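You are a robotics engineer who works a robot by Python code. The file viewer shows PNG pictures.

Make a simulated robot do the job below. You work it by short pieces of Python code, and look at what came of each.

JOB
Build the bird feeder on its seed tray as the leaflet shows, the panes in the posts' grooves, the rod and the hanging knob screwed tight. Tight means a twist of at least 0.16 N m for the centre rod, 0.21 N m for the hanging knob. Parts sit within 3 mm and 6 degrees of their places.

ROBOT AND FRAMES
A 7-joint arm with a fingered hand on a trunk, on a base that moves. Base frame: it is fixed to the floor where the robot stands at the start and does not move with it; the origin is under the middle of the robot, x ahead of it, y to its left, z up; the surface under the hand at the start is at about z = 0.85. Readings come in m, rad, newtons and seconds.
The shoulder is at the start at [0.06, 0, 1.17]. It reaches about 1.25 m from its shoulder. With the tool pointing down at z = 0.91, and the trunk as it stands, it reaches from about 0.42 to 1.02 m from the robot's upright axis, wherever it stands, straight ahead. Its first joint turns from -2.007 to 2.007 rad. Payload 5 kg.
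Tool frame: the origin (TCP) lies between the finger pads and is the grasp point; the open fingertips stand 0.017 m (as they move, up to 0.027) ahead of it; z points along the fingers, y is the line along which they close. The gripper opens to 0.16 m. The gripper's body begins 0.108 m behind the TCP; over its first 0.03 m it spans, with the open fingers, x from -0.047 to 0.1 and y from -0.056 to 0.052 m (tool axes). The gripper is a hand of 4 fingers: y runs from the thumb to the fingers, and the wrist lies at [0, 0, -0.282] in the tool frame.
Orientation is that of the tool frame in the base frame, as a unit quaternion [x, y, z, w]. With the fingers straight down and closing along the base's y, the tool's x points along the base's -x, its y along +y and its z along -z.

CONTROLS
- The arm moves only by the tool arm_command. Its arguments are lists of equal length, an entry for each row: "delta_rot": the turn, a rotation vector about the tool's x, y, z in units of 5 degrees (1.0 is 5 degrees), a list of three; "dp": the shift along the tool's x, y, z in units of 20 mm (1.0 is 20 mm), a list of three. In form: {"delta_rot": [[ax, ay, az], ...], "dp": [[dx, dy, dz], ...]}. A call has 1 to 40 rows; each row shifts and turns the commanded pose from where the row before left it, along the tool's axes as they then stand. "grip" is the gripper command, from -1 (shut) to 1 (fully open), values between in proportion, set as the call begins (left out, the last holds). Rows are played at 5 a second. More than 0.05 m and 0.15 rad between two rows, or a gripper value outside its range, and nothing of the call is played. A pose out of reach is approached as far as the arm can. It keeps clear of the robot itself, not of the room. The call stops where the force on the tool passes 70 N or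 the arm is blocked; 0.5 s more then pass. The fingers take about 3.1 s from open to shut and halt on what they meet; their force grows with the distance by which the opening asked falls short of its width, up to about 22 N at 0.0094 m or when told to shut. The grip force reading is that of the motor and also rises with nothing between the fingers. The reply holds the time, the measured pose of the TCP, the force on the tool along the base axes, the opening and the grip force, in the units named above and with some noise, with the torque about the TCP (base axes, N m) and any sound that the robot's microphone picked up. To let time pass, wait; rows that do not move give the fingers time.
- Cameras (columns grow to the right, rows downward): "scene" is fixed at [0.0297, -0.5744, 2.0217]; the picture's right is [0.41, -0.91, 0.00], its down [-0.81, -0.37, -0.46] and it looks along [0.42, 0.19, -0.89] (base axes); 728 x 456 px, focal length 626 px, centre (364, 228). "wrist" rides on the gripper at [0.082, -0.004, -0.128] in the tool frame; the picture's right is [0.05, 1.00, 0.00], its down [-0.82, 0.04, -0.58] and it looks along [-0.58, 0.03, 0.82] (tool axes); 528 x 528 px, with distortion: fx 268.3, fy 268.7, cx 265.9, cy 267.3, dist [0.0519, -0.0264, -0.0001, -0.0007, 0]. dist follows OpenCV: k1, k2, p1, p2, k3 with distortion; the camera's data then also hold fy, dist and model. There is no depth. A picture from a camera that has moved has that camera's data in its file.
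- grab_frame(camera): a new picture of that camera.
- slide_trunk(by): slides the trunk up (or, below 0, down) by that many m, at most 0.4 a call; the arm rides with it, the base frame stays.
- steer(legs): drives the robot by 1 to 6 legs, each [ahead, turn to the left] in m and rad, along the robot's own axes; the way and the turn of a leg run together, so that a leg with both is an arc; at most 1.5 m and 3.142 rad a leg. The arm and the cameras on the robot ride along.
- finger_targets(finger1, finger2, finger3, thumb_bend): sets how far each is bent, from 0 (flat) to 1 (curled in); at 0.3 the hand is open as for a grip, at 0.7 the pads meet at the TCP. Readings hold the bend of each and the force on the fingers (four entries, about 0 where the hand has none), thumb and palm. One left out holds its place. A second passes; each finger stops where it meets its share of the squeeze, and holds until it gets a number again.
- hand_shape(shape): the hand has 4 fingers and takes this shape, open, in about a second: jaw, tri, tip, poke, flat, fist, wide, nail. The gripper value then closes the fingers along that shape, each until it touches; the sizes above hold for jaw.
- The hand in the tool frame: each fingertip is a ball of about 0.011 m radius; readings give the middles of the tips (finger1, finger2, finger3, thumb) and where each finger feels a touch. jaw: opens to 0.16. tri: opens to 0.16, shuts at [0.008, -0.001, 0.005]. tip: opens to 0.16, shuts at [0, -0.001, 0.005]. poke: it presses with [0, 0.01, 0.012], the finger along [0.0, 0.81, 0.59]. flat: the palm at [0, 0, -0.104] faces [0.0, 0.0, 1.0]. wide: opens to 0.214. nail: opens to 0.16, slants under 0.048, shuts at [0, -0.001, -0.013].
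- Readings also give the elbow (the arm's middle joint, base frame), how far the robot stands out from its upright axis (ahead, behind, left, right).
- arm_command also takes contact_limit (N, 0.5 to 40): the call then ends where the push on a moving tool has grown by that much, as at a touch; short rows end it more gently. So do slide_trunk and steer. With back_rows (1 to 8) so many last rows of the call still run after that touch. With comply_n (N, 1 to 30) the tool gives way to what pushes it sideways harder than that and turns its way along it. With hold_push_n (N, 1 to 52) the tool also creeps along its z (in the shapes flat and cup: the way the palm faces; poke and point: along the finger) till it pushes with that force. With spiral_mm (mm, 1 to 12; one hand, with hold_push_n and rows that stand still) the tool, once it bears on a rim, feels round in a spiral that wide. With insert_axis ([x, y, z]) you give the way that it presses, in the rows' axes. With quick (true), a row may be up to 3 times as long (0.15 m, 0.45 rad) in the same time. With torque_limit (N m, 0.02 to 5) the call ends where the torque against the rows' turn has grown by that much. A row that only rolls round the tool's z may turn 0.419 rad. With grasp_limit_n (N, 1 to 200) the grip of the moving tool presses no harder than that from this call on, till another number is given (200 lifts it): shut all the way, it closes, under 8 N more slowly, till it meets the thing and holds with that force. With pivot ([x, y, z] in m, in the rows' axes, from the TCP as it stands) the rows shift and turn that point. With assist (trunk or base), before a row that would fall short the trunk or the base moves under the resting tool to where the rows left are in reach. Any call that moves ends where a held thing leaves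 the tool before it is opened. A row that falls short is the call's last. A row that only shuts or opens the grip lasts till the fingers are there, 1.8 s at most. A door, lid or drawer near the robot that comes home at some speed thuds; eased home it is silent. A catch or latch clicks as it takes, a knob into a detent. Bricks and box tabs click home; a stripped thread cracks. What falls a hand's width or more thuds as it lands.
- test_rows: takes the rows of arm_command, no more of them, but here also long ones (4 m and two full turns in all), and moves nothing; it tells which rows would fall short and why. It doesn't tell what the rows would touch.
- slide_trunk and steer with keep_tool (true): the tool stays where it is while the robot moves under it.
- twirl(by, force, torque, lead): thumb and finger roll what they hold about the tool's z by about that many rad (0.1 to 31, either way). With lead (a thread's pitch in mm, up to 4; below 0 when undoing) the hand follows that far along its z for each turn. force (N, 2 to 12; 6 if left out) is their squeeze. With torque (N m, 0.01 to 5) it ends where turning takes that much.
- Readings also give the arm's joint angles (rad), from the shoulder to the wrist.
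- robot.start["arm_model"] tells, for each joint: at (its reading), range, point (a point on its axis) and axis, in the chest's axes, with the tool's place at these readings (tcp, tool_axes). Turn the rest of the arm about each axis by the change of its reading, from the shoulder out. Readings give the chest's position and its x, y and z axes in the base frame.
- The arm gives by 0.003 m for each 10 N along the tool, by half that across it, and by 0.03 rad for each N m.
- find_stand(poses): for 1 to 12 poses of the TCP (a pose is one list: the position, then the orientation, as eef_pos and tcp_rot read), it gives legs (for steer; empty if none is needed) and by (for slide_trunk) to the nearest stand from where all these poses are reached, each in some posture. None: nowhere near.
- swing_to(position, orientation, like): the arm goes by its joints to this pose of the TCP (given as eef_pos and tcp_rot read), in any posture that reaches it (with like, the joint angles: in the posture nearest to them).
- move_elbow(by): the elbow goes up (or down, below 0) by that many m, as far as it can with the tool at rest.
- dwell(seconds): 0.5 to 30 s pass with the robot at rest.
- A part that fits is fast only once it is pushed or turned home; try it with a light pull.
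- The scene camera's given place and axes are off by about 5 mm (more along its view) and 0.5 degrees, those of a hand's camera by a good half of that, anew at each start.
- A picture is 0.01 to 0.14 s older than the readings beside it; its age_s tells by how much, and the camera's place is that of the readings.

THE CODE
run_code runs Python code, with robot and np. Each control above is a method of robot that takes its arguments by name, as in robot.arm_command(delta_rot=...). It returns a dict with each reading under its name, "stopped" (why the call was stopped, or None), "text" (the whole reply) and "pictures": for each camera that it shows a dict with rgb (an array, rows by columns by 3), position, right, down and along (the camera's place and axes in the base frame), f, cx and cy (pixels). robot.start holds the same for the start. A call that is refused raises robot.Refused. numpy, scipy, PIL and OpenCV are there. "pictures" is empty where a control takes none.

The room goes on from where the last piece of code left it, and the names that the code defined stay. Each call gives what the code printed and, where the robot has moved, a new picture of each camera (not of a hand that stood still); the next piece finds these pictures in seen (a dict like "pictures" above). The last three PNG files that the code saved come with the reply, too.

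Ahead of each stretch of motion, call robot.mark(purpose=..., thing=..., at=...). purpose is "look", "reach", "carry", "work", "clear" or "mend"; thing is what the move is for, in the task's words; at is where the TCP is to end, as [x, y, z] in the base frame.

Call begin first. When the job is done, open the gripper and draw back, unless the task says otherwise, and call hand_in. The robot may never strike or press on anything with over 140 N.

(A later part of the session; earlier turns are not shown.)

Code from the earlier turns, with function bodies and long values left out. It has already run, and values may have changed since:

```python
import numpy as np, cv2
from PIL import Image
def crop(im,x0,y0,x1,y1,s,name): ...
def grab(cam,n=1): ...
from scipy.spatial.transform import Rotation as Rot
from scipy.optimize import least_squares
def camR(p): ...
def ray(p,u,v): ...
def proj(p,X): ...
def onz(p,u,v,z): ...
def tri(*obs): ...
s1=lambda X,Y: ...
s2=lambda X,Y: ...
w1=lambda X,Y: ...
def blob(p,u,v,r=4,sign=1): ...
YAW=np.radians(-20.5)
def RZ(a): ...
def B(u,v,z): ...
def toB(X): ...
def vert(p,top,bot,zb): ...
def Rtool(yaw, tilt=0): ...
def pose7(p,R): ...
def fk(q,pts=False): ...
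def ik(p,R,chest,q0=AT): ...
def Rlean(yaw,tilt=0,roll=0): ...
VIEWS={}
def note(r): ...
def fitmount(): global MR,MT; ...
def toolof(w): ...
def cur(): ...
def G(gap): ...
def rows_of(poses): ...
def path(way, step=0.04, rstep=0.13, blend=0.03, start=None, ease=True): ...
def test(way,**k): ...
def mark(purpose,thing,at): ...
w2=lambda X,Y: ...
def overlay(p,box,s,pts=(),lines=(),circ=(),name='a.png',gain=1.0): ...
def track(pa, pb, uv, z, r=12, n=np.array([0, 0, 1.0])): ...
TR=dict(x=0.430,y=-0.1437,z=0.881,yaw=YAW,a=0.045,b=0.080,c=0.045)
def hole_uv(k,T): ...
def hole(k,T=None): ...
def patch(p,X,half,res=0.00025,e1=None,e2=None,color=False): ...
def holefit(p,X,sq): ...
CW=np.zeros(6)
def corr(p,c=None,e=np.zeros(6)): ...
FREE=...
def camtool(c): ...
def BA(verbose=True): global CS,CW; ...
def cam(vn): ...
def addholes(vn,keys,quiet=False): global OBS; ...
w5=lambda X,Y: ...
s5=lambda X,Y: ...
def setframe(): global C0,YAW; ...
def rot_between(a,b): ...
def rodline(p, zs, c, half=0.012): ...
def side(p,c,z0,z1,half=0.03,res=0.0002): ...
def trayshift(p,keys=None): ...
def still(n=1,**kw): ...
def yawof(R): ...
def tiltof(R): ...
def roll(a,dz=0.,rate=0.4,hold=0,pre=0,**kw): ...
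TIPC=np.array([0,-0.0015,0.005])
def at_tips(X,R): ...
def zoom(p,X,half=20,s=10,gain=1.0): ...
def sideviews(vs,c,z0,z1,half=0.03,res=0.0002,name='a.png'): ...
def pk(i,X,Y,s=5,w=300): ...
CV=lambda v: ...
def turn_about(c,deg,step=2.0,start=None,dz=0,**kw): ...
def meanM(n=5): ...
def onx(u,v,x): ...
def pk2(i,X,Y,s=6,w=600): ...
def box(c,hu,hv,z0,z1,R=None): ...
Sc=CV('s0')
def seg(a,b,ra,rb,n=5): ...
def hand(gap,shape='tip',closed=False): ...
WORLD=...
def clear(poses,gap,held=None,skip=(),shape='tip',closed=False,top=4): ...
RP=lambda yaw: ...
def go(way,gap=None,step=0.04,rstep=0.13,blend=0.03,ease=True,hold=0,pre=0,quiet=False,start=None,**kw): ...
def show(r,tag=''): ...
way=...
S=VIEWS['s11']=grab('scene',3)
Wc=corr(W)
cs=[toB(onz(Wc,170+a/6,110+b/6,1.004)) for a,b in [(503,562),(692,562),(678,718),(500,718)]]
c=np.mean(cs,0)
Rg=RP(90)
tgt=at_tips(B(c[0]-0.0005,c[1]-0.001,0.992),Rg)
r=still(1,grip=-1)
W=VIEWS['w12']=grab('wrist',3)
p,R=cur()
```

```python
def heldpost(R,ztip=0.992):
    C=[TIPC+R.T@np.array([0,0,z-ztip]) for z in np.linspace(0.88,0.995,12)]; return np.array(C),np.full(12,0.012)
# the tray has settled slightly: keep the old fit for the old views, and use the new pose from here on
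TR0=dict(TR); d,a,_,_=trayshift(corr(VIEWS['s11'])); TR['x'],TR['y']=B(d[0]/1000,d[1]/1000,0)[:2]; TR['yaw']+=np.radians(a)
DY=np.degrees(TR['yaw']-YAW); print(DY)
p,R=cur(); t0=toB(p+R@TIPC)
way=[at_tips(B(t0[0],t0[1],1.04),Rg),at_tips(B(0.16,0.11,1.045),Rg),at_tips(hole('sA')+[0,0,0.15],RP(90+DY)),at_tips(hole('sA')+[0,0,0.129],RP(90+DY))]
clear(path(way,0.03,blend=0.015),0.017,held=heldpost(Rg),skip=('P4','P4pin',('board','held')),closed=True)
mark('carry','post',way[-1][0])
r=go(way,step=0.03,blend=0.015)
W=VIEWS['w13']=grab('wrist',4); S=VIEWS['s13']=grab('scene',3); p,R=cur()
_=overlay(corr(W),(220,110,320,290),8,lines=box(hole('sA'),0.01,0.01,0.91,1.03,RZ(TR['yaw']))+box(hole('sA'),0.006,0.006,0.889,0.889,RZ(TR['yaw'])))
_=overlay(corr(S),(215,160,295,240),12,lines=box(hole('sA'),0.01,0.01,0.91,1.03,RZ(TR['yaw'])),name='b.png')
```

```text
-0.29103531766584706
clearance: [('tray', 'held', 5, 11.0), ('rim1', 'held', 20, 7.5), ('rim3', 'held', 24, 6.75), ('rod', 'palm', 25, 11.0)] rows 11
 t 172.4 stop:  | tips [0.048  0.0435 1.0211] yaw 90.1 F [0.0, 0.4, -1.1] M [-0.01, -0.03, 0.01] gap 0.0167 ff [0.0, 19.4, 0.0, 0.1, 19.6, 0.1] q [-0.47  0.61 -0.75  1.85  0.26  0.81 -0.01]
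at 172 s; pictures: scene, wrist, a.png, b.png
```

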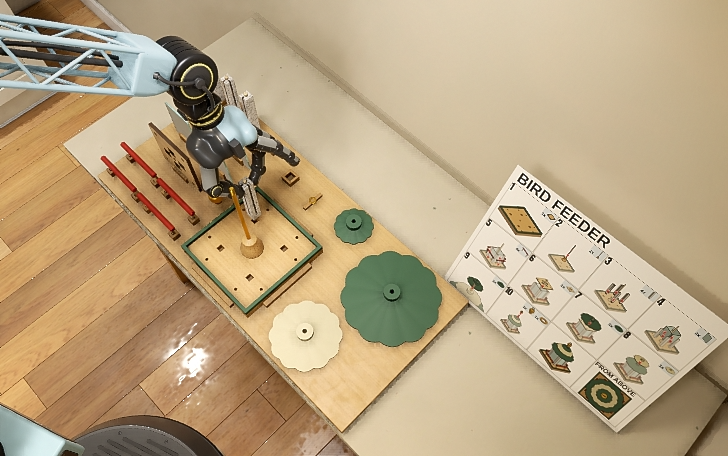

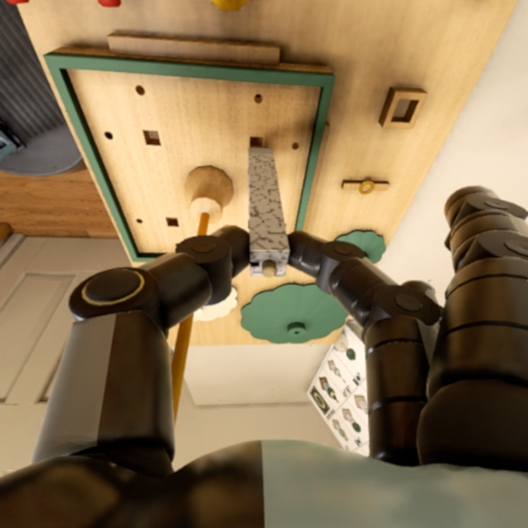

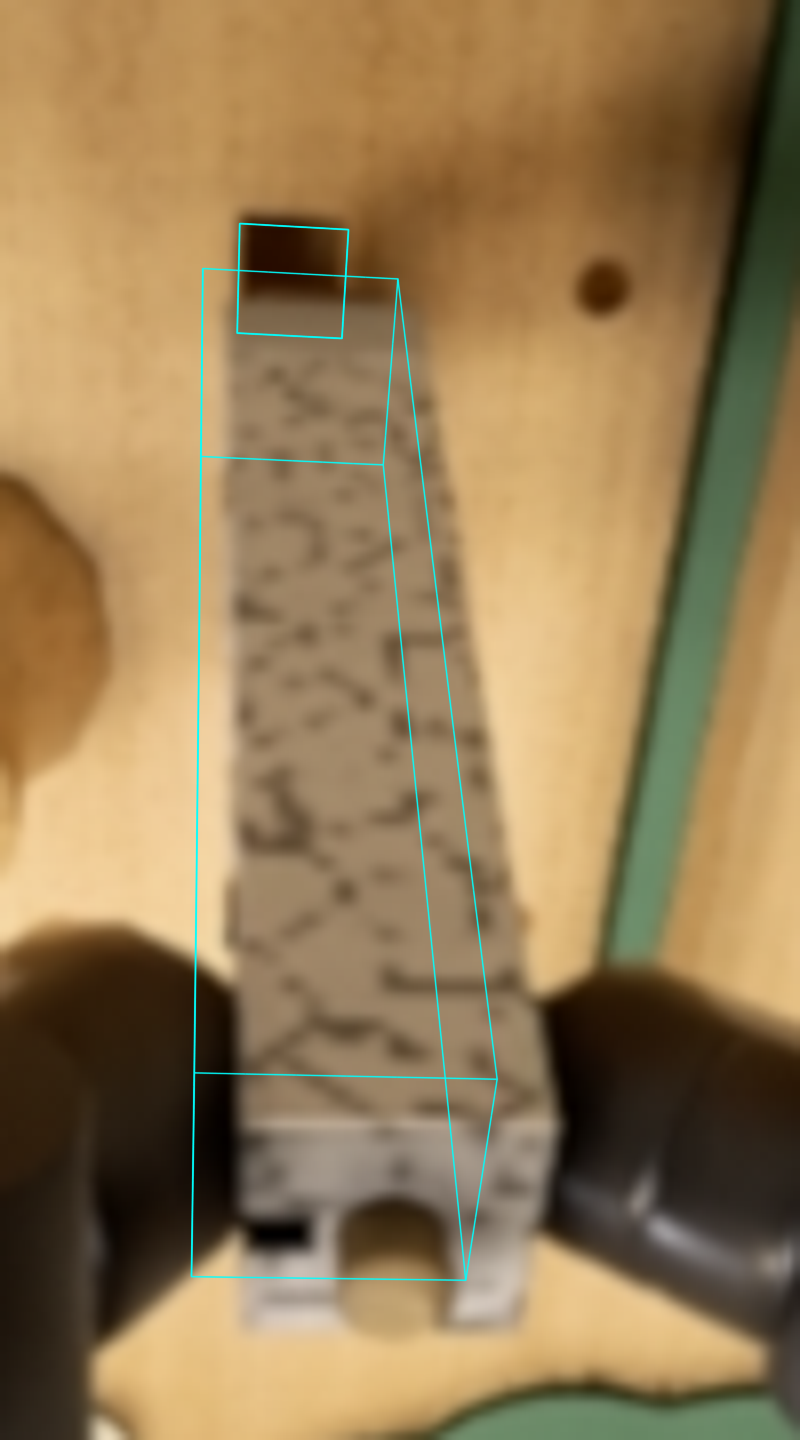

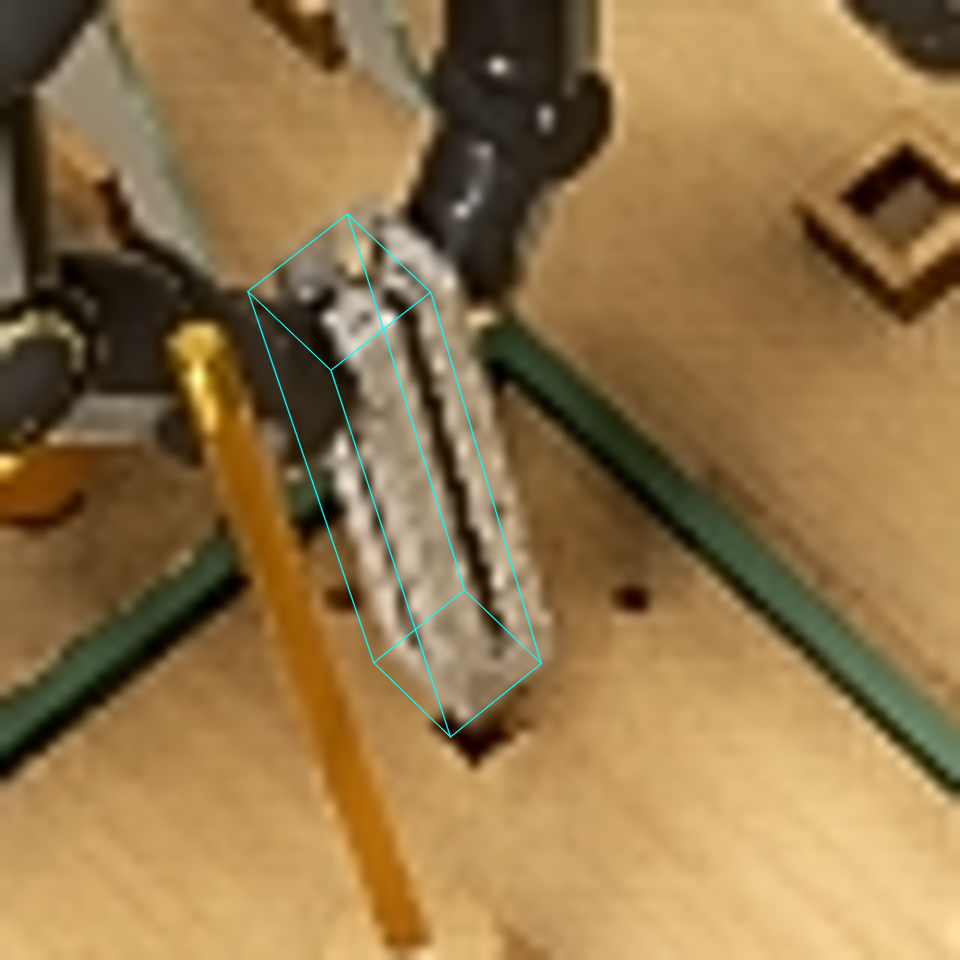

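```python
from scipy.ndimage import gaussian_filter1d, map_coordinates
def refine(W,keys,extra=(),verbose=True):
    e=np.zeros(6); 
    for it in range(2):
        p=corr(W,None,e); ob=list(extra)
        for k in keys:
            q=proj(p,hole(k))
            if q.min()<12 or q.max()>516: continue
            uv,sz=holefit(p,hole(k),k[0]=='s')
            if ((10.8<sz<13) if k[0]=='s' else (4.2<sz<6.6)) and np.linalg.norm(uv-q)<5: ob.append((hole(k),uv,k))
        f=lambda e: np.r_[((np.atleast_2d(proj(corr(W,None,e),[o[0] for o in ob]))-[o[1] for o in ob])/0.25).ravel(),e/np.array([.0008]*3+[.0025]*3)]
        s=least_squares(f,e,x_scale=0.001,loss='soft_l1'); e=s.x
    if verbose: print('refine',np.round(e*1000,1),{o[2]:tuple(np.round(x*0.25,1).tolist()) for o,x in zip(ob,s.fun[:-6].reshape(-1,2))})
    return corr(W,None,e)
def tool_c(Wc):
    # true tool pose that goes with a corrected wrist picture
    CT=camtool(CW); R=camR(Wc)@camR(CT).T; return Wc['position']-R@CT['position'],R
def edgefind(p,A,Bb,rng=3.0,mode='rgb'):
    a,b=proj(p,A),proj(p,Bb); d=b-a; Ln=np.linalg.norm(d); n=np.array([-d[1],d[0]])/Ln
    ts=np.linspace(0,1,max(5,int(Ln*2))); os_=np.arange(-rng-1.5,rng+1.5,0.1)
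    mid=np.atleast_2d(proj(p,A+(Bb-A)*ts[:,None])); P=mid[:,None,:]+os_[None,:,None]*n-0.5
    im=p['f32']; I=np.stack([map_coordinates(im[...,c],[P[...,1],P[...,0]],order=1,mode='nearest') for c in range(3)],-1).mean(0)
    if mode=='chroma': I=(I[:,2:3]/I[:,0:1])*255
    g=gaussian_filter1d(I,5,axis=0,order=1); gm=np.linalg.norm(g,axis=1)
    if mode in('up','down'): gm=g.mean(1)*(1 if mode=='up' else -1)
    gm=gm*(abs(os_)<=rng); i=np.argmax(gm*np.exp(-0.5*(os_/(rng*1.3))**2))
    j=i
    while 0<j<len(gm)-1 and (gm[j+1]>gm[j] or gm[j-1]>gm[j]): j+=1 if gm[j+1]>gm[j-1] else -1
    lo=max(0,j-6);hi=min(len(gm),j+7); w=np.clip(gm[lo:hi]-0.8*gm[j],0,None); off=(w*os_[lo:hi]).sum()/max(w.sum(),1e-9)
    return proj(p,(A+Bb)/2)+off*n,gm[j]*10
def fitedges(model,x0,prior,rngs=(4,2.5,1.5),verbose=True):
    # model(x) -> list of (camera, A, B, mode, sigma, name); prior(x) -> residuals
    x=np.array(x0,float)
    for rng in rngs:
        ob=[edgefind(e[0],e[1],e[2],rng if 'dist' in e[0] else min(rng,2),e[3]) for e in model(x)]
        def f(x):
            out=[]
            for e,(q,g) in zip(model(x),ob):
                m=(e[1]+e[2])/2; h=(e[2]-e[1])*0.2; a,b=proj(e[0],m-h),proj(e[0],m+h); d=(b-a)/np.linalg.norm(b-a); out.append((d[0]*(q-a)[1]-d[1]*(q-a)[0])/e[4])
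            return np.r_[out,prior(x)]
        s=least_squares(f,x,x_scale=0.001,loss='soft_l1'); x=s.x
    if verbose: print('edges',[(e[5],round(float(r*e[4]),1)) for e,r in zip(model(x),s.fun)])
    return x,np.sqrt(np.diag(np.linalg.pinv(s.jac.T@s.jac)))
def drawmodel(p,E,bx,s,name=None): return overlay(p,bx,s,lines=[[e[1],e[2]] for e in E if e[0] is p],name=name)
PW=0.0100
def postmodel(Wc,Sc,yaw,useS=True,zs=(0.005,0.1)):
    R0=RZ(YAW+np.radians(yaw))   # post axes: x toward the camera side, z up; origin at the shoulder's middle
    def m(x):
        R=Rot.from_rotvec(x[3:6]).as_matrix()@R0; L=x[6]; h=x[7]; T=lambda a,b,z: x[:3]+R@np.array([a*h,b*h,z]); E=[]
        for z0,z1 in [(0.003,0.03),(0.03,0.06),(0.06,0.085)]:
            E+=[(Wc,T(1,1,z0),T(1,1,z1),'rgb',0.3,'L'),(Wc,T(1,-1,z0),T(1,-1,z1),'rgb',0.3,'R')]
        E+=[(Wc,T(1,1,L-0.02),T(1,1,L-0.002),'rgb',0.4,'Lt'),(Wc,T(1,-1,L-0.02),T(1,-1,L-0.002),'rgb',0.4,'Rt')]
        E+=[(Wc,T(1,-.7,0),T(1,0,0),'rgb',0.25,'b'),(Wc,T(1,0,0),T(1,.7,0),'rgb',0.25,'b'),(Wc,T(1,-.85,L),T(1,0,L),'rgb',0.3,'t'),(Wc,T(1,0,L),T(1,.85,L),'rgb',0.3,'t')]
        if useS:
            Rt=RZ(YAW).T@R0; U=lambda u,v,z: T(*(np.round(Rt.T@np.array([u,v,0]))[:2]),z)
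            mix=lambda a,b,t0,t1:(a+(b-a)*t0,a+(b-a)*t1)
            E+=[(Sc,U(1,-1,zs[0]),U(1,-1,0.04),'chroma',0.25,'sR'),(Sc,U(-1,1,zs[0]),U(-1,1,0.04),'chroma',0.25,'sL')]
            E+=[(Sc,*mix(U(-1,-1,0),U(1,-1,0),.5,.9),'chroma',0.3,'sb1'),(Sc,*mix(U(-1,-1,0),U(-1,1,0),.5,.9),'chroma',0.3,'sb2')]
        return E
    return m
Wc=refine(W,['p1','p2','p8','p7','sD','sC','p6']); Sc=corr(S); p,R=tool_c(Wc); tp=p+R@TIPC; print(toB(tp))
x0=np.r_[tp+[0,0,-0.107],0,0,0,0.12,PW]
m=postmodel(Wc,Sc,90)
pri=lambda x: np.r_[(x[6]-0.12)/0.004,(x[7]-PW)/0.0005,x[3:6]/0.03]
x,sd=fitedges(m,x0,pri); print('shoulder-hole',toB(x[:3])-toB(hole('sA')),'rot',np.degrees(x[3:6]@RZ(YAW)),x[6:],sd)
Image.fromarray(np.hstack([drawmodel(Wc,m(x),(220,120,320,280),6),drawmodel(Sc,m(x),(215,160,295,240),12)])).save('a.png')
```

```text
refine [-0.4 -1.2 -1.1 -0.2 -0.7 -3.1] {'p1': (0.1, 0.1), 'p2': (-0.1, 0.0), 'p8': (-0.0, 0.1), 'p7': (-0.0, 0.0), 'sD': (0.1, -0.1), 'sC': (-0.0, -0.2), 'p6': (-0.0, -0.0)}
[0.0478 0.0422 1.0199]
edges [('L', -0.2), ('R', 0.1), ('L', 0.1), ('R', 0.1), ('L', -0.1), ('R', 0.3), ('Lt', 0.2), ('Rt', -0.8), ('b', -0.1), ('b', 0.2), ('t', -0.0), ('t', 0.0), ('sR', 0.3), ('sL', -0.1), ('sb1', -0.1), ('sb2', 0.1)]
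shoulder-hole [ 0.0021 -0.0022  0.0247] rot [-0.8089  0.4164 -0.389 ] [0.1205 0.01  ] [0.0002 0.0003 0.0007 0.0168 0.0051 0.0201 0.0025 0.0001]
at 172 s; pictures: a.png
```

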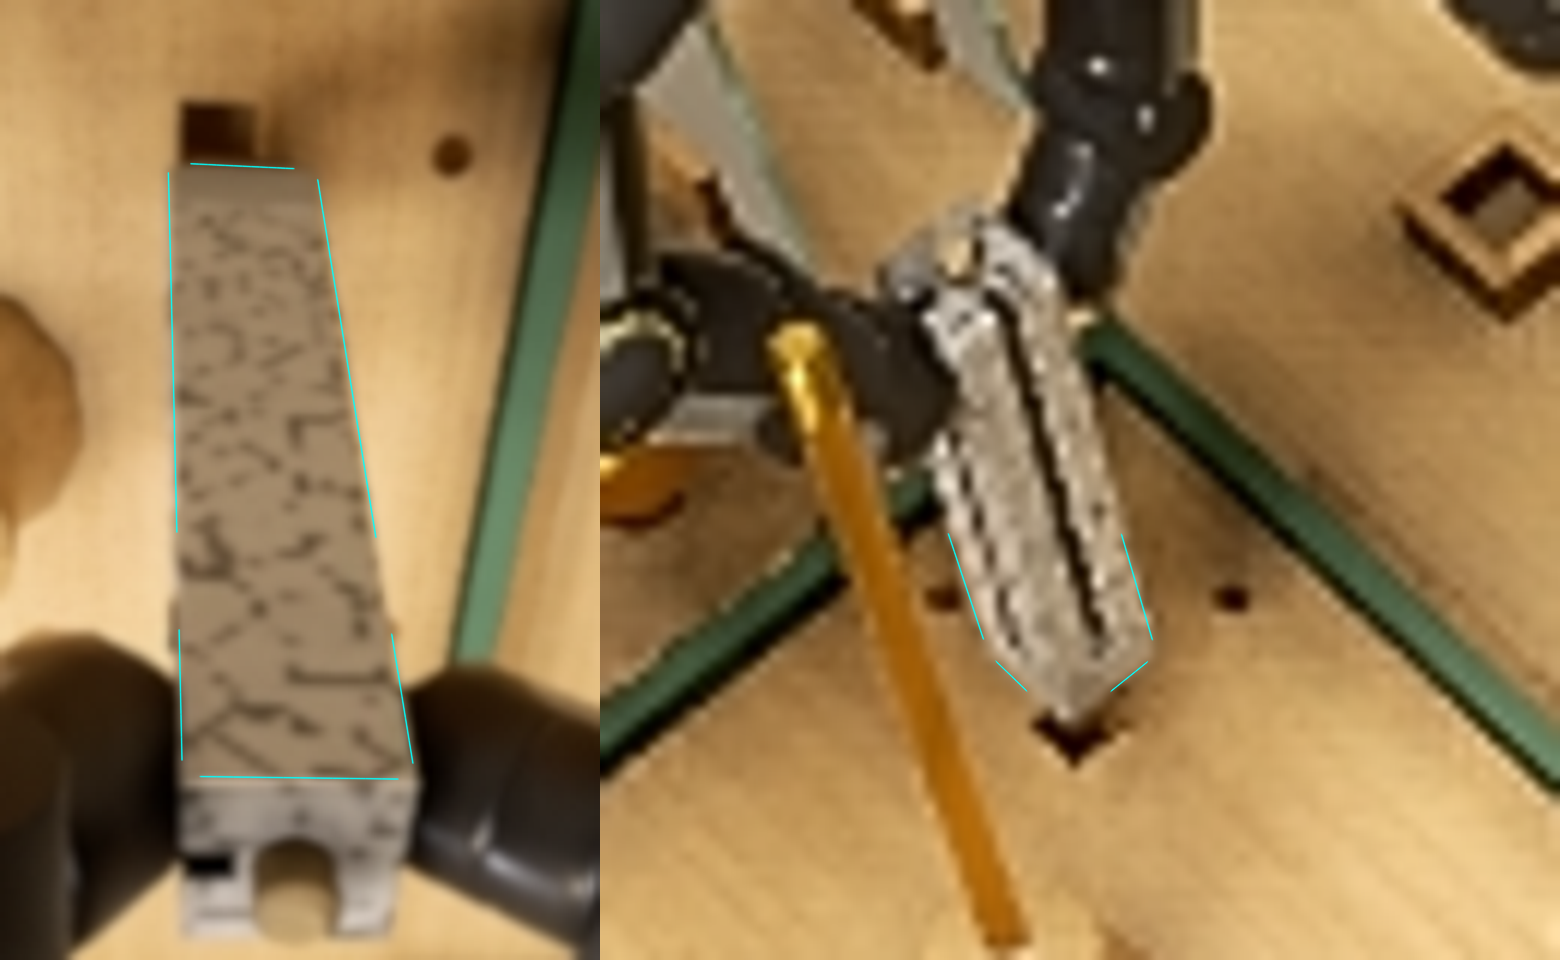

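```python
def dB(u,v,z): return RZ(YAW)@np.array([u,v,z])
def shift(ds,**kw):
    p,R=cur(); return go([(p+d,R) for d in ds],start=(p,R),**kw)
def measpost(k,yaw,keys,useS=True,draw=True,x0=None,name='a.png'):
    W=grab('wrist',4); S=grab('scene',3); Wc=refine(W,keys,verbose=False); Sc=corr(S); p,R=tool_c(Wc); tp=p+R@TIPC
    m=postmodel(Wc,Sc,yaw,useS); x0=np.r_[tp+[0,0,-0.107],0,0,0,0.12,PW]
    pri=lambda x: np.r_[(x[6]-0.12)/0.001,(x[7]-PW)/0.0002,x[3:6]/0.03]
    x,sd=fitedges(m,x0,pri); print('shoulder-hole',np.round((toB(x[:3])-toB(hole(k)))*1000,1),'rot',np.round(np.degrees(x[3:6]@RZ(YAW)),1),x[6:],'sd',np.round(sd[:3]*1000,1),'tips-hole',np.round((toB(tp)-toB(hole(k)))*1000,1))
    u,v=proj(Sc,hole(k)+[0,0,0.07]).astype(int)
    if draw: Image.fromarray(np.hstack([drawmodel(Wc,m(x),(220,120,320,280),6),drawmodel(Sc,m(x),(u-40,v-40,u+40,v+40),12)])).save(name)
    return x,Wc,Sc
d=hole('sA')-x[:3]; d[2]=-0.0095
mark('carry','post',cur()[0]+d+[0,0,-0.015])
r=shift([d],step=0.006)
x,Wc,Sc=measpost('sA',90,['p1','p2','p8','p7','sD','sC','p6'])
```

```text
t 173.6 stop:  | tips [0.0426 0.0457 1.0097] yaw 90.1 F [-0.4, -0.6, -0.8] M [-0.01, -0.02, 0.02] gap 0.0167 ff [0.0, 19.3, 0.0, 0.0, 19.5, 0.1] q [-0.47  0.62 -0.75  1.87  0.26  0.79 -0.01]
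edges [('L', -0.2), ('R', -0.1), ('L', 0.0), ('R', 0.2), ('L', -0.2), ('R', 0.2), ('Lt', 0.4), ('Rt', -0.9), ('b', 0.2), ('b', -0.2), ('t', -0.1), ('t', 0.1), ('sR', 0.1), ('sL', -0.1), ('sb1', -0.0), ('sb2', -0.2)]
shoulder-hole [-2.2 -0.1 15.1] rot [-0.7  0.3  0.3] [0.1201 0.01  ] sd [0.2 0.3 0.6] tips-hole [ -2.4  -0.5 121.9]
at 174 s; pictures: scene, wrist, a.png
```

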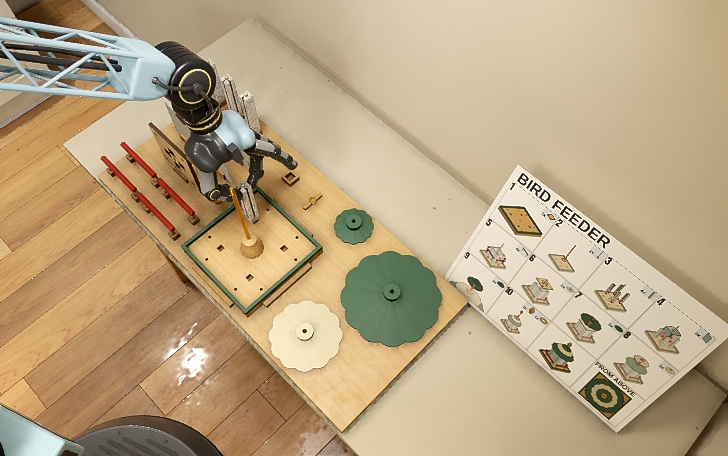

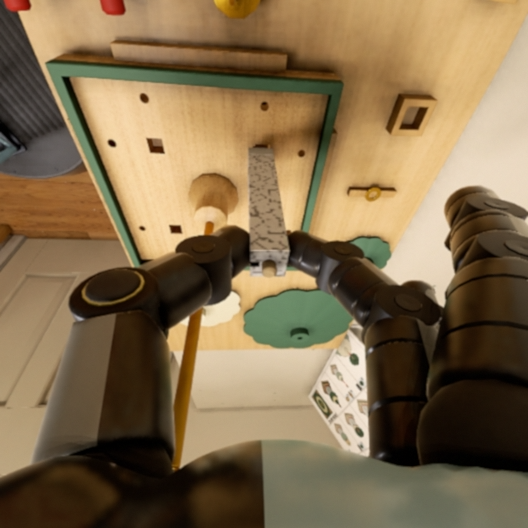

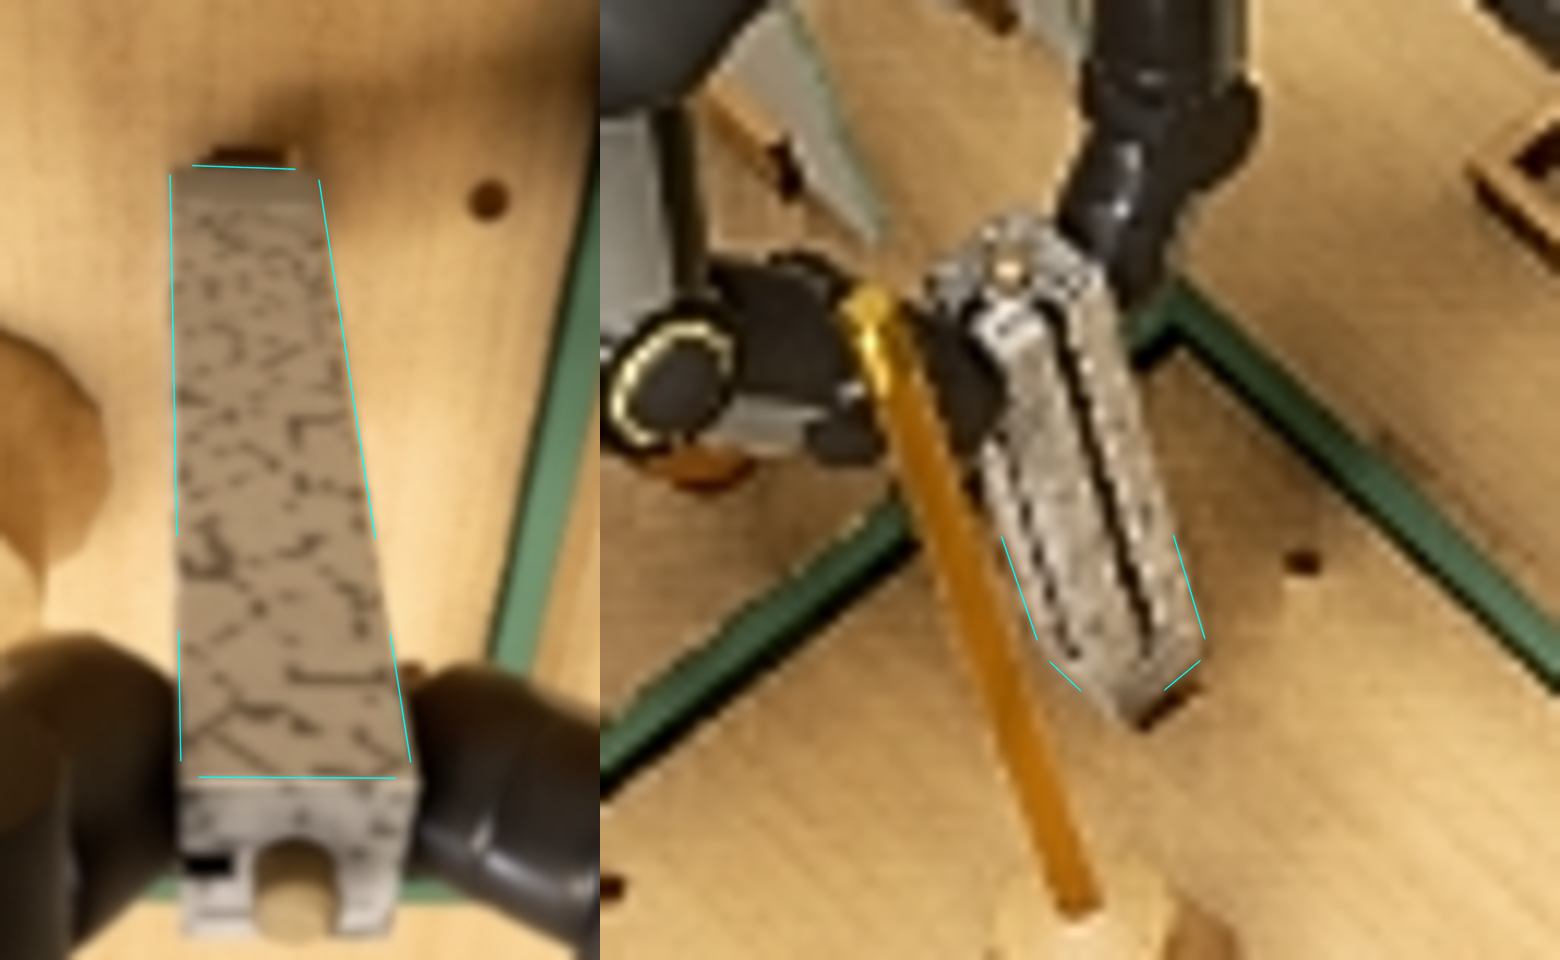

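```python
r=shift([dB(0.0020,0.0001,-0.001)],step=0.006,hold=2)
x,Wc,Sc=measpost('sA',90,['p1','p2','p8','p7','sD','sC','p6'],draw=False)
```

```text
t 174.7 stop:  | tips [0.0464 0.047  1.0097] yaw 90.1 F [-0.5, -0.1, -0.7] M [0.02, 0.0, -0.05] gap 0.0167 ff [0.0, 19.5, 0.0, 0.0, 19.6, 0.0] q [-0.47  0.62 -0.74  1.86  0.26  0.79 -0.01]
    {'mean force': [0.13, 0.33, 0.28]}
edges [('L', -0.2), ('R', -0.0), ('L', 0.1), ('R', 0.1), ('L', -0.2), ('R', 0.2), ('Lt', 0.3), ('Rt', -0.8), ('b', -0.1), ('b', 0.1), ('t', -0.0), ('t', 0.0), ('sR', 0.1), ('sL', -0.1), ('sb1', -0.0), ('sb2', -0.1)]
shoulder-hole [-0.2  0.1 14.5] rot [-0.9  0.3 -0.4] [0.1201 0.01  ] sd [0.2 0.3 0.6] tips-hole [ -0.2  -0.3 120.9]
at 175 s; pictures: scene, wrist
```

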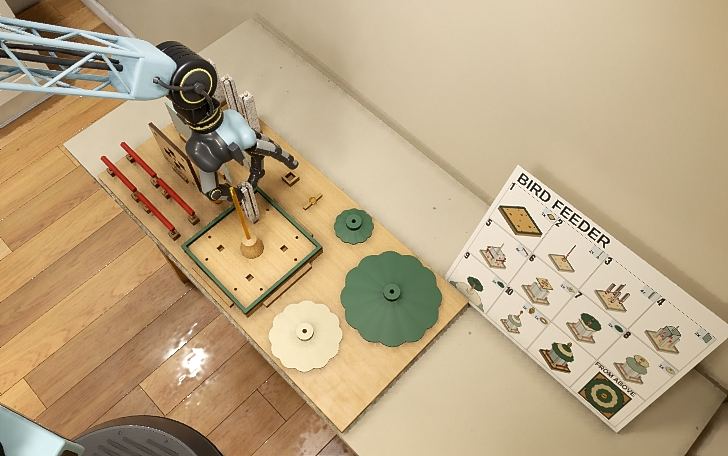

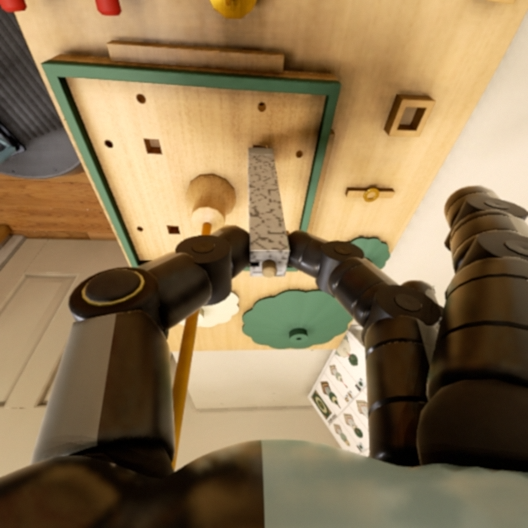

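```python
r=shift([dB(0.0002,-0.0001,-0.018)],step=0.002,ease=False,contact_limit=5)
x,Wc,Sc=measpost('sA',90,['p1','p2','p8','p7','sD','sC','p6'])
```

```text
t 177.4 stop: stopped in row 10: the force on the tool changed by as much as was ask | tips [0.0459 0.0457 0.9941] yaw 90.0 F [0.3, 0.2, 2.0] M [0.01, -0.01, 0.03] gap 0.0168 ff [0.0, 20.8, 0.0, 0.1, 21.3, 0.0] q [-0.46  0.64 -0.73  1.87  0.27  0.77 -0.01]
edges [('L', -0.2), ('R', 0.4), ('L', -0.1), ('R', 0.1), ('L', -0.1), ('R', 0.1), ('Lt', 0.7), ('Rt', -1.1), ('b', 1.3), ('b', -0.4), ('t', -0.3), ('t', 0.3), ('sR', 0.5), ('sL', 0.2), ('sb1', -0.4), ('sb2', -0.3)]
shoulder-hole [0.4 1.3 1.6] rot [-1.   0.2  1.4] [0.12   0.0098] sd [0.4 0.6 1.3] tips-hole [  0.2  -0.5 106. ]
at 177 s; pictures: scene, wrist, a.png
```

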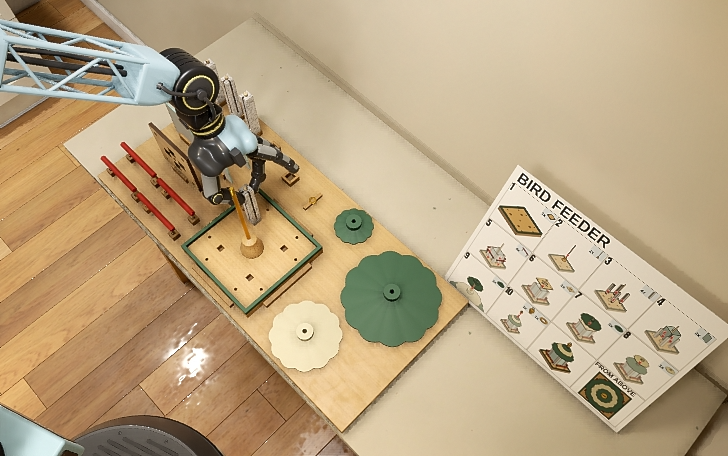

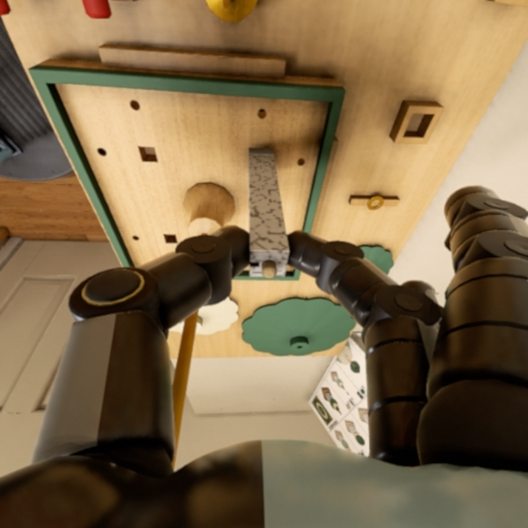

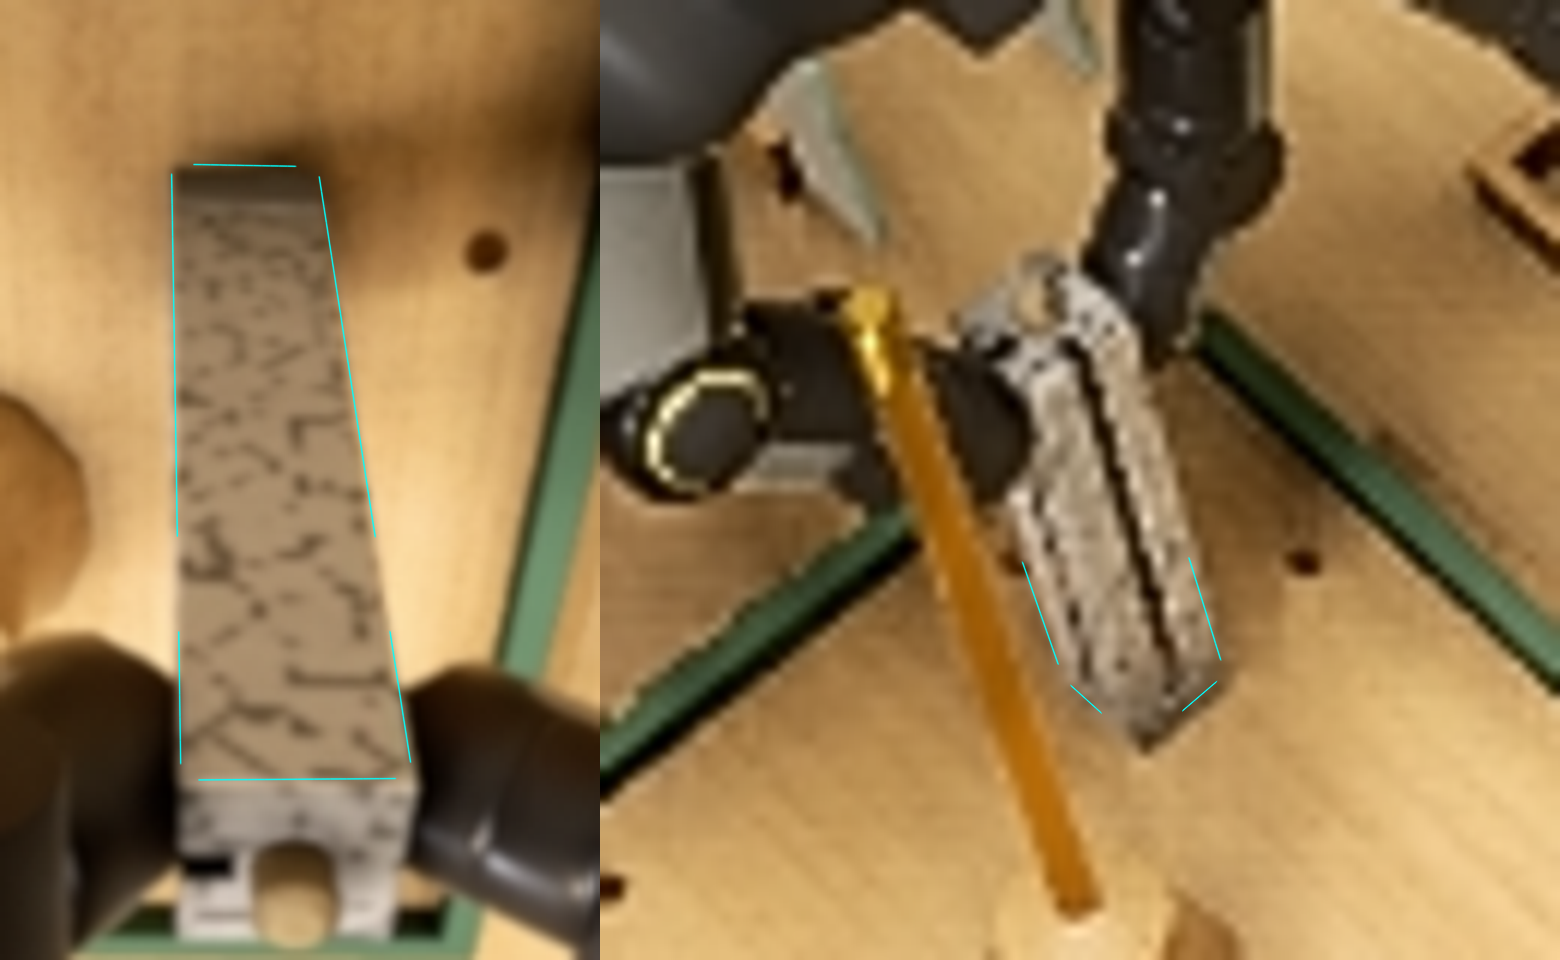

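```python
mark('work','post',cur()[0])
r=shift([dB(0,0,-0.005)],step=0.001,ease=False,contact_limit=10); print(r['text'][-300:] if 'sound' in r['text'] else '')
r=shift([dB(0,0,0.0045)],step=0.001,ease=False,hold=2)
Wc=refine(grab('wrist',3),['p1','p2','p8','p7','sD','sC','p6'],verbose=False); p,R=tool_c(Wc); print(toB(p+R@TIPC)-toB(hole('sA')))
```

```text
t 179.2 stop: stopped in row 5: the force on the tool changed by as much as was aske | tips [0.0459 0.0458 0.994 ] yaw 90.0 F [-0.6, 0.1, 2.7] M [-0.01, -0.01, -0.01] gap 0.0169 ff [0.1, 21.5, 0.0, 0.0, 22.1, 0.0] q [-0.46  0.64 -0.73  1.87  0.27  0.77 -0.01]

 t 180.6 stop:  | tips [0.0464 0.0458 0.9971] yaw 90.0 F [-0.7, 0.3, -0.8] M [0.02, 0.04, 0.01] gap 0.0168 ff [0.1, 21.2, 0.0, 0.1, 21.4, 0.0] q [-0.46  0.64 -0.73  1.86  0.27  0.78 -0.01]
    {'mean force': [-0.31, 0.1, -0.22]}
[ 0.0009 -0.0004  0.1095]
at 181 s; pictures: scene, wrist
```

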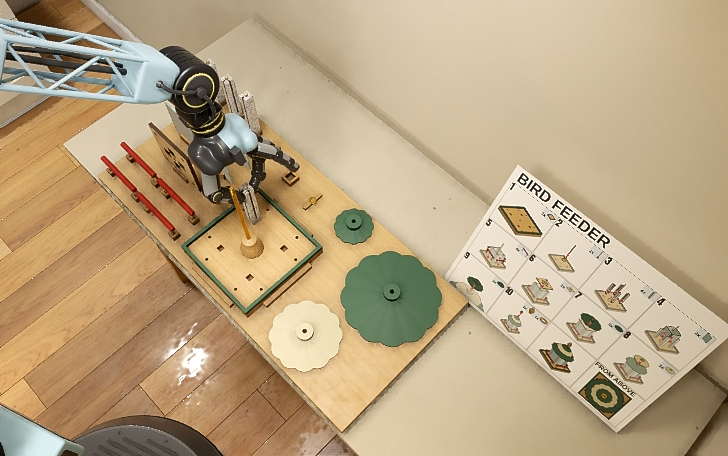

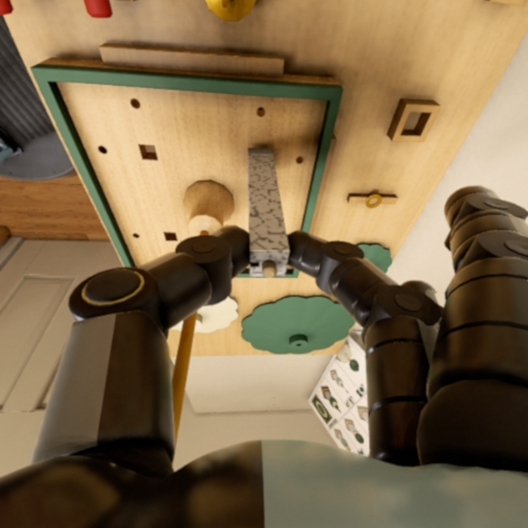

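```python
r=shift([dB(-0.0005,0,-0.016)],step=0.0015,ease=False,contact_limit=25); print([l for l in r['text'].split('\n') if 'sound' in l or 'click' in l])
Wc=refine(grab('wrist',3),['p1','p2','p8','p7','sD','sC','p6'],verbose=False); p,R=tool_c(Wc); z1=(toB(p+R@TIPC)-toB(hole('sA')))[2]; print(z1)
up=0.1085-z1+max(0,r['force'][2])*0.0003
r=shift([dB(0,0,up)],step=0.001,ease=False,hold=2)
Wc=refine(grab('wrist',3),['p1','p2','p8','p7','sD','sC','p6'],verbose=False); p,R=tool_c(Wc); print(toB(p+R@TIPC)-toB(hole('sA')))
```

```text
t 183.2 stop:  | tips [0.0459 0.0458 0.9846] yaw 90.0 F [-1.1, -0.5, 4.6] M [-0.01, 0.0, -0.04] gap 0.0168 ff [0.1, 19.4, 0.1, 0.0, 19.8, 0.0] q [-0.45  0.65 -0.72  1.87  0.28  0.75 -0.01]
[]
0.0962312214288763
 t 186.4 stop:  | tips [0.0472 0.045  0.9962] yaw 90.0 F [0.6, -0.2, -1.4] M [0.01, 0.03, -0.04] gap 0.0168 ff [0.0, 19.0, 0.0, 0.0, 19.6, 0.1] q [-0.45  0.64 -0.72  1.87  0.27  0.77 -0.01]
    {'mean force': [-0.09, 0.53, -0.18]}
[ 0.0012 -0.0006  0.1073]
at 186 s; pictures: scene, wrist
```

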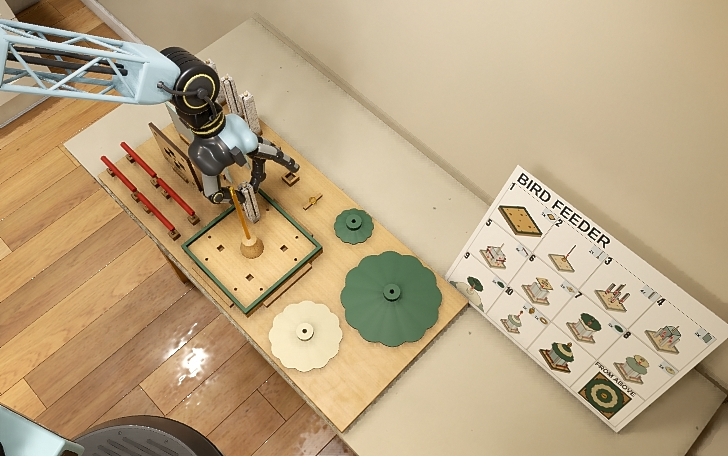

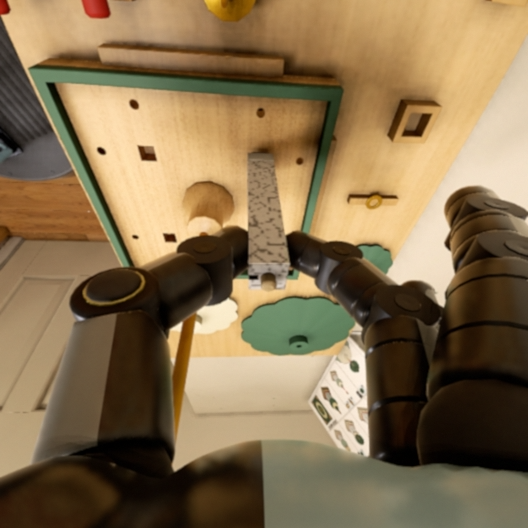

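```python
def measpost(k,yaw,keys,useS=True,draw=True,hz=0.107,name='a.png',verbose=False):
    W=grab('wrist',4); S=grab('scene',3); Wc=refine(W,keys,verbose=verbose); Sc=corr(S); p,R=tool_c(Wc); tp=p+R@TIPC
    m=postmodel(Wc,Sc,yaw,useS); x0=np.r_[tp+[0,0,-hz],0,0,0,0.12,PW]
    pri=lambda x: np.r_[(x[6]-0.12)/0.001,(x[7]-PW)/0.0002,x[3:6]/0.03]
    x,sd=fitedges(m,x0,pri); print('shoulder-hole',np.round((toB(x[:3])-toB(hole(k)))*1000,1),'rot',np.round(np.degrees(x[3:6]@RZ(YAW)),1),x[6:],'sd',np.round(sd[:3]*1000,1),'tips-hole',np.round((toB(tp)-toB(hole(k)))*1000,1))
    u,v=proj(Sc,hole(k)+[0,0,0.07]).astype(int)
    if draw: Image.fromarray(np.hstack([drawmodel(Wc,m(x),(220,130,320,290),6),drawmodel(Sc,m(x),(u-40,v-40,u+40,v+40),12)])).save(name)
    return x,Wc,Sc
KA=['p1','p2','p8','p7','sD','sC','p6']
x,Wc,Sc=measpost('sA',90,KA,hz=0.097,draw=False)
d=hole('sA')-x[:3]
assert np.linalg.norm(d[:2])<0.002
mark('mend','post',cur()[0]+d)
r=shift([np.r_[d[:2],-0.001],np.r_[d[:2],d[2]-0.003]],step=0.002,blend=0.0005,ease=False,contact_limit=5)
x,Wc,Sc=measpost('sA',90,KA,hz=0.097)
```

```text
edges [('L', -0.2), ('R', -0.1), ('L', 0.0), ('R', 0.2), ('L', 0.0), ('R', 0.3), ('Lt', 0.0), ('Rt', -0.5), ('b', 0.3), ('b', -0.3), ('t', -0.1), ('t', 0.2), ('sR', 0.1), ('sL', -0.0), ('sb1', -0.1), ('sb2', -0.2)]
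shoulder-hole [ 0.5  0.2 11.6] rot [-1.3  0.3  0.9] [0.1198 0.01  ] sd [0.3 0.3 0.7] tips-hole [  1.2  -0.6 107.3]
 t 188.8 stop: stopped in row 8: the force on the tool changed by as much as was aske | tips [0.0462 0.0458 0.9849] yaw 90.0 F [-1.2, -1.8, 1.9] M [-0.04, -0.03, -0.02] gap 0.0156 ff [0.1, 19.5, 0.0, 0.1, 20.0, 0.1] q [-0.45  0.65 -0.71  1.87  0.28  0.75 -0.01]
edges [('L', -0.6), ('R', 0.2), ('L', 0.3), ('R', 0.1), ('L', -0.2), ('R', 0.1), ('Lt', 0.2), ('Rt', -0.6), ('b', 1.3), ('b', -0.4), ('t', -0.3), ('t', 0.3), ('sR', 0.4), ('sL', 0.2), ('sb1', -0.3), ('sb2', -0.1)]
shoulder-hole [-0.1  1.4  1.6] rot [-1.1  0.2  2.3] [0.1199 0.0098] sd [0.4 0.5 1. ] tips-hole [ 0.2 -0.6 96.8]
at 189 s; pictures: scene, wrist, a.png
```

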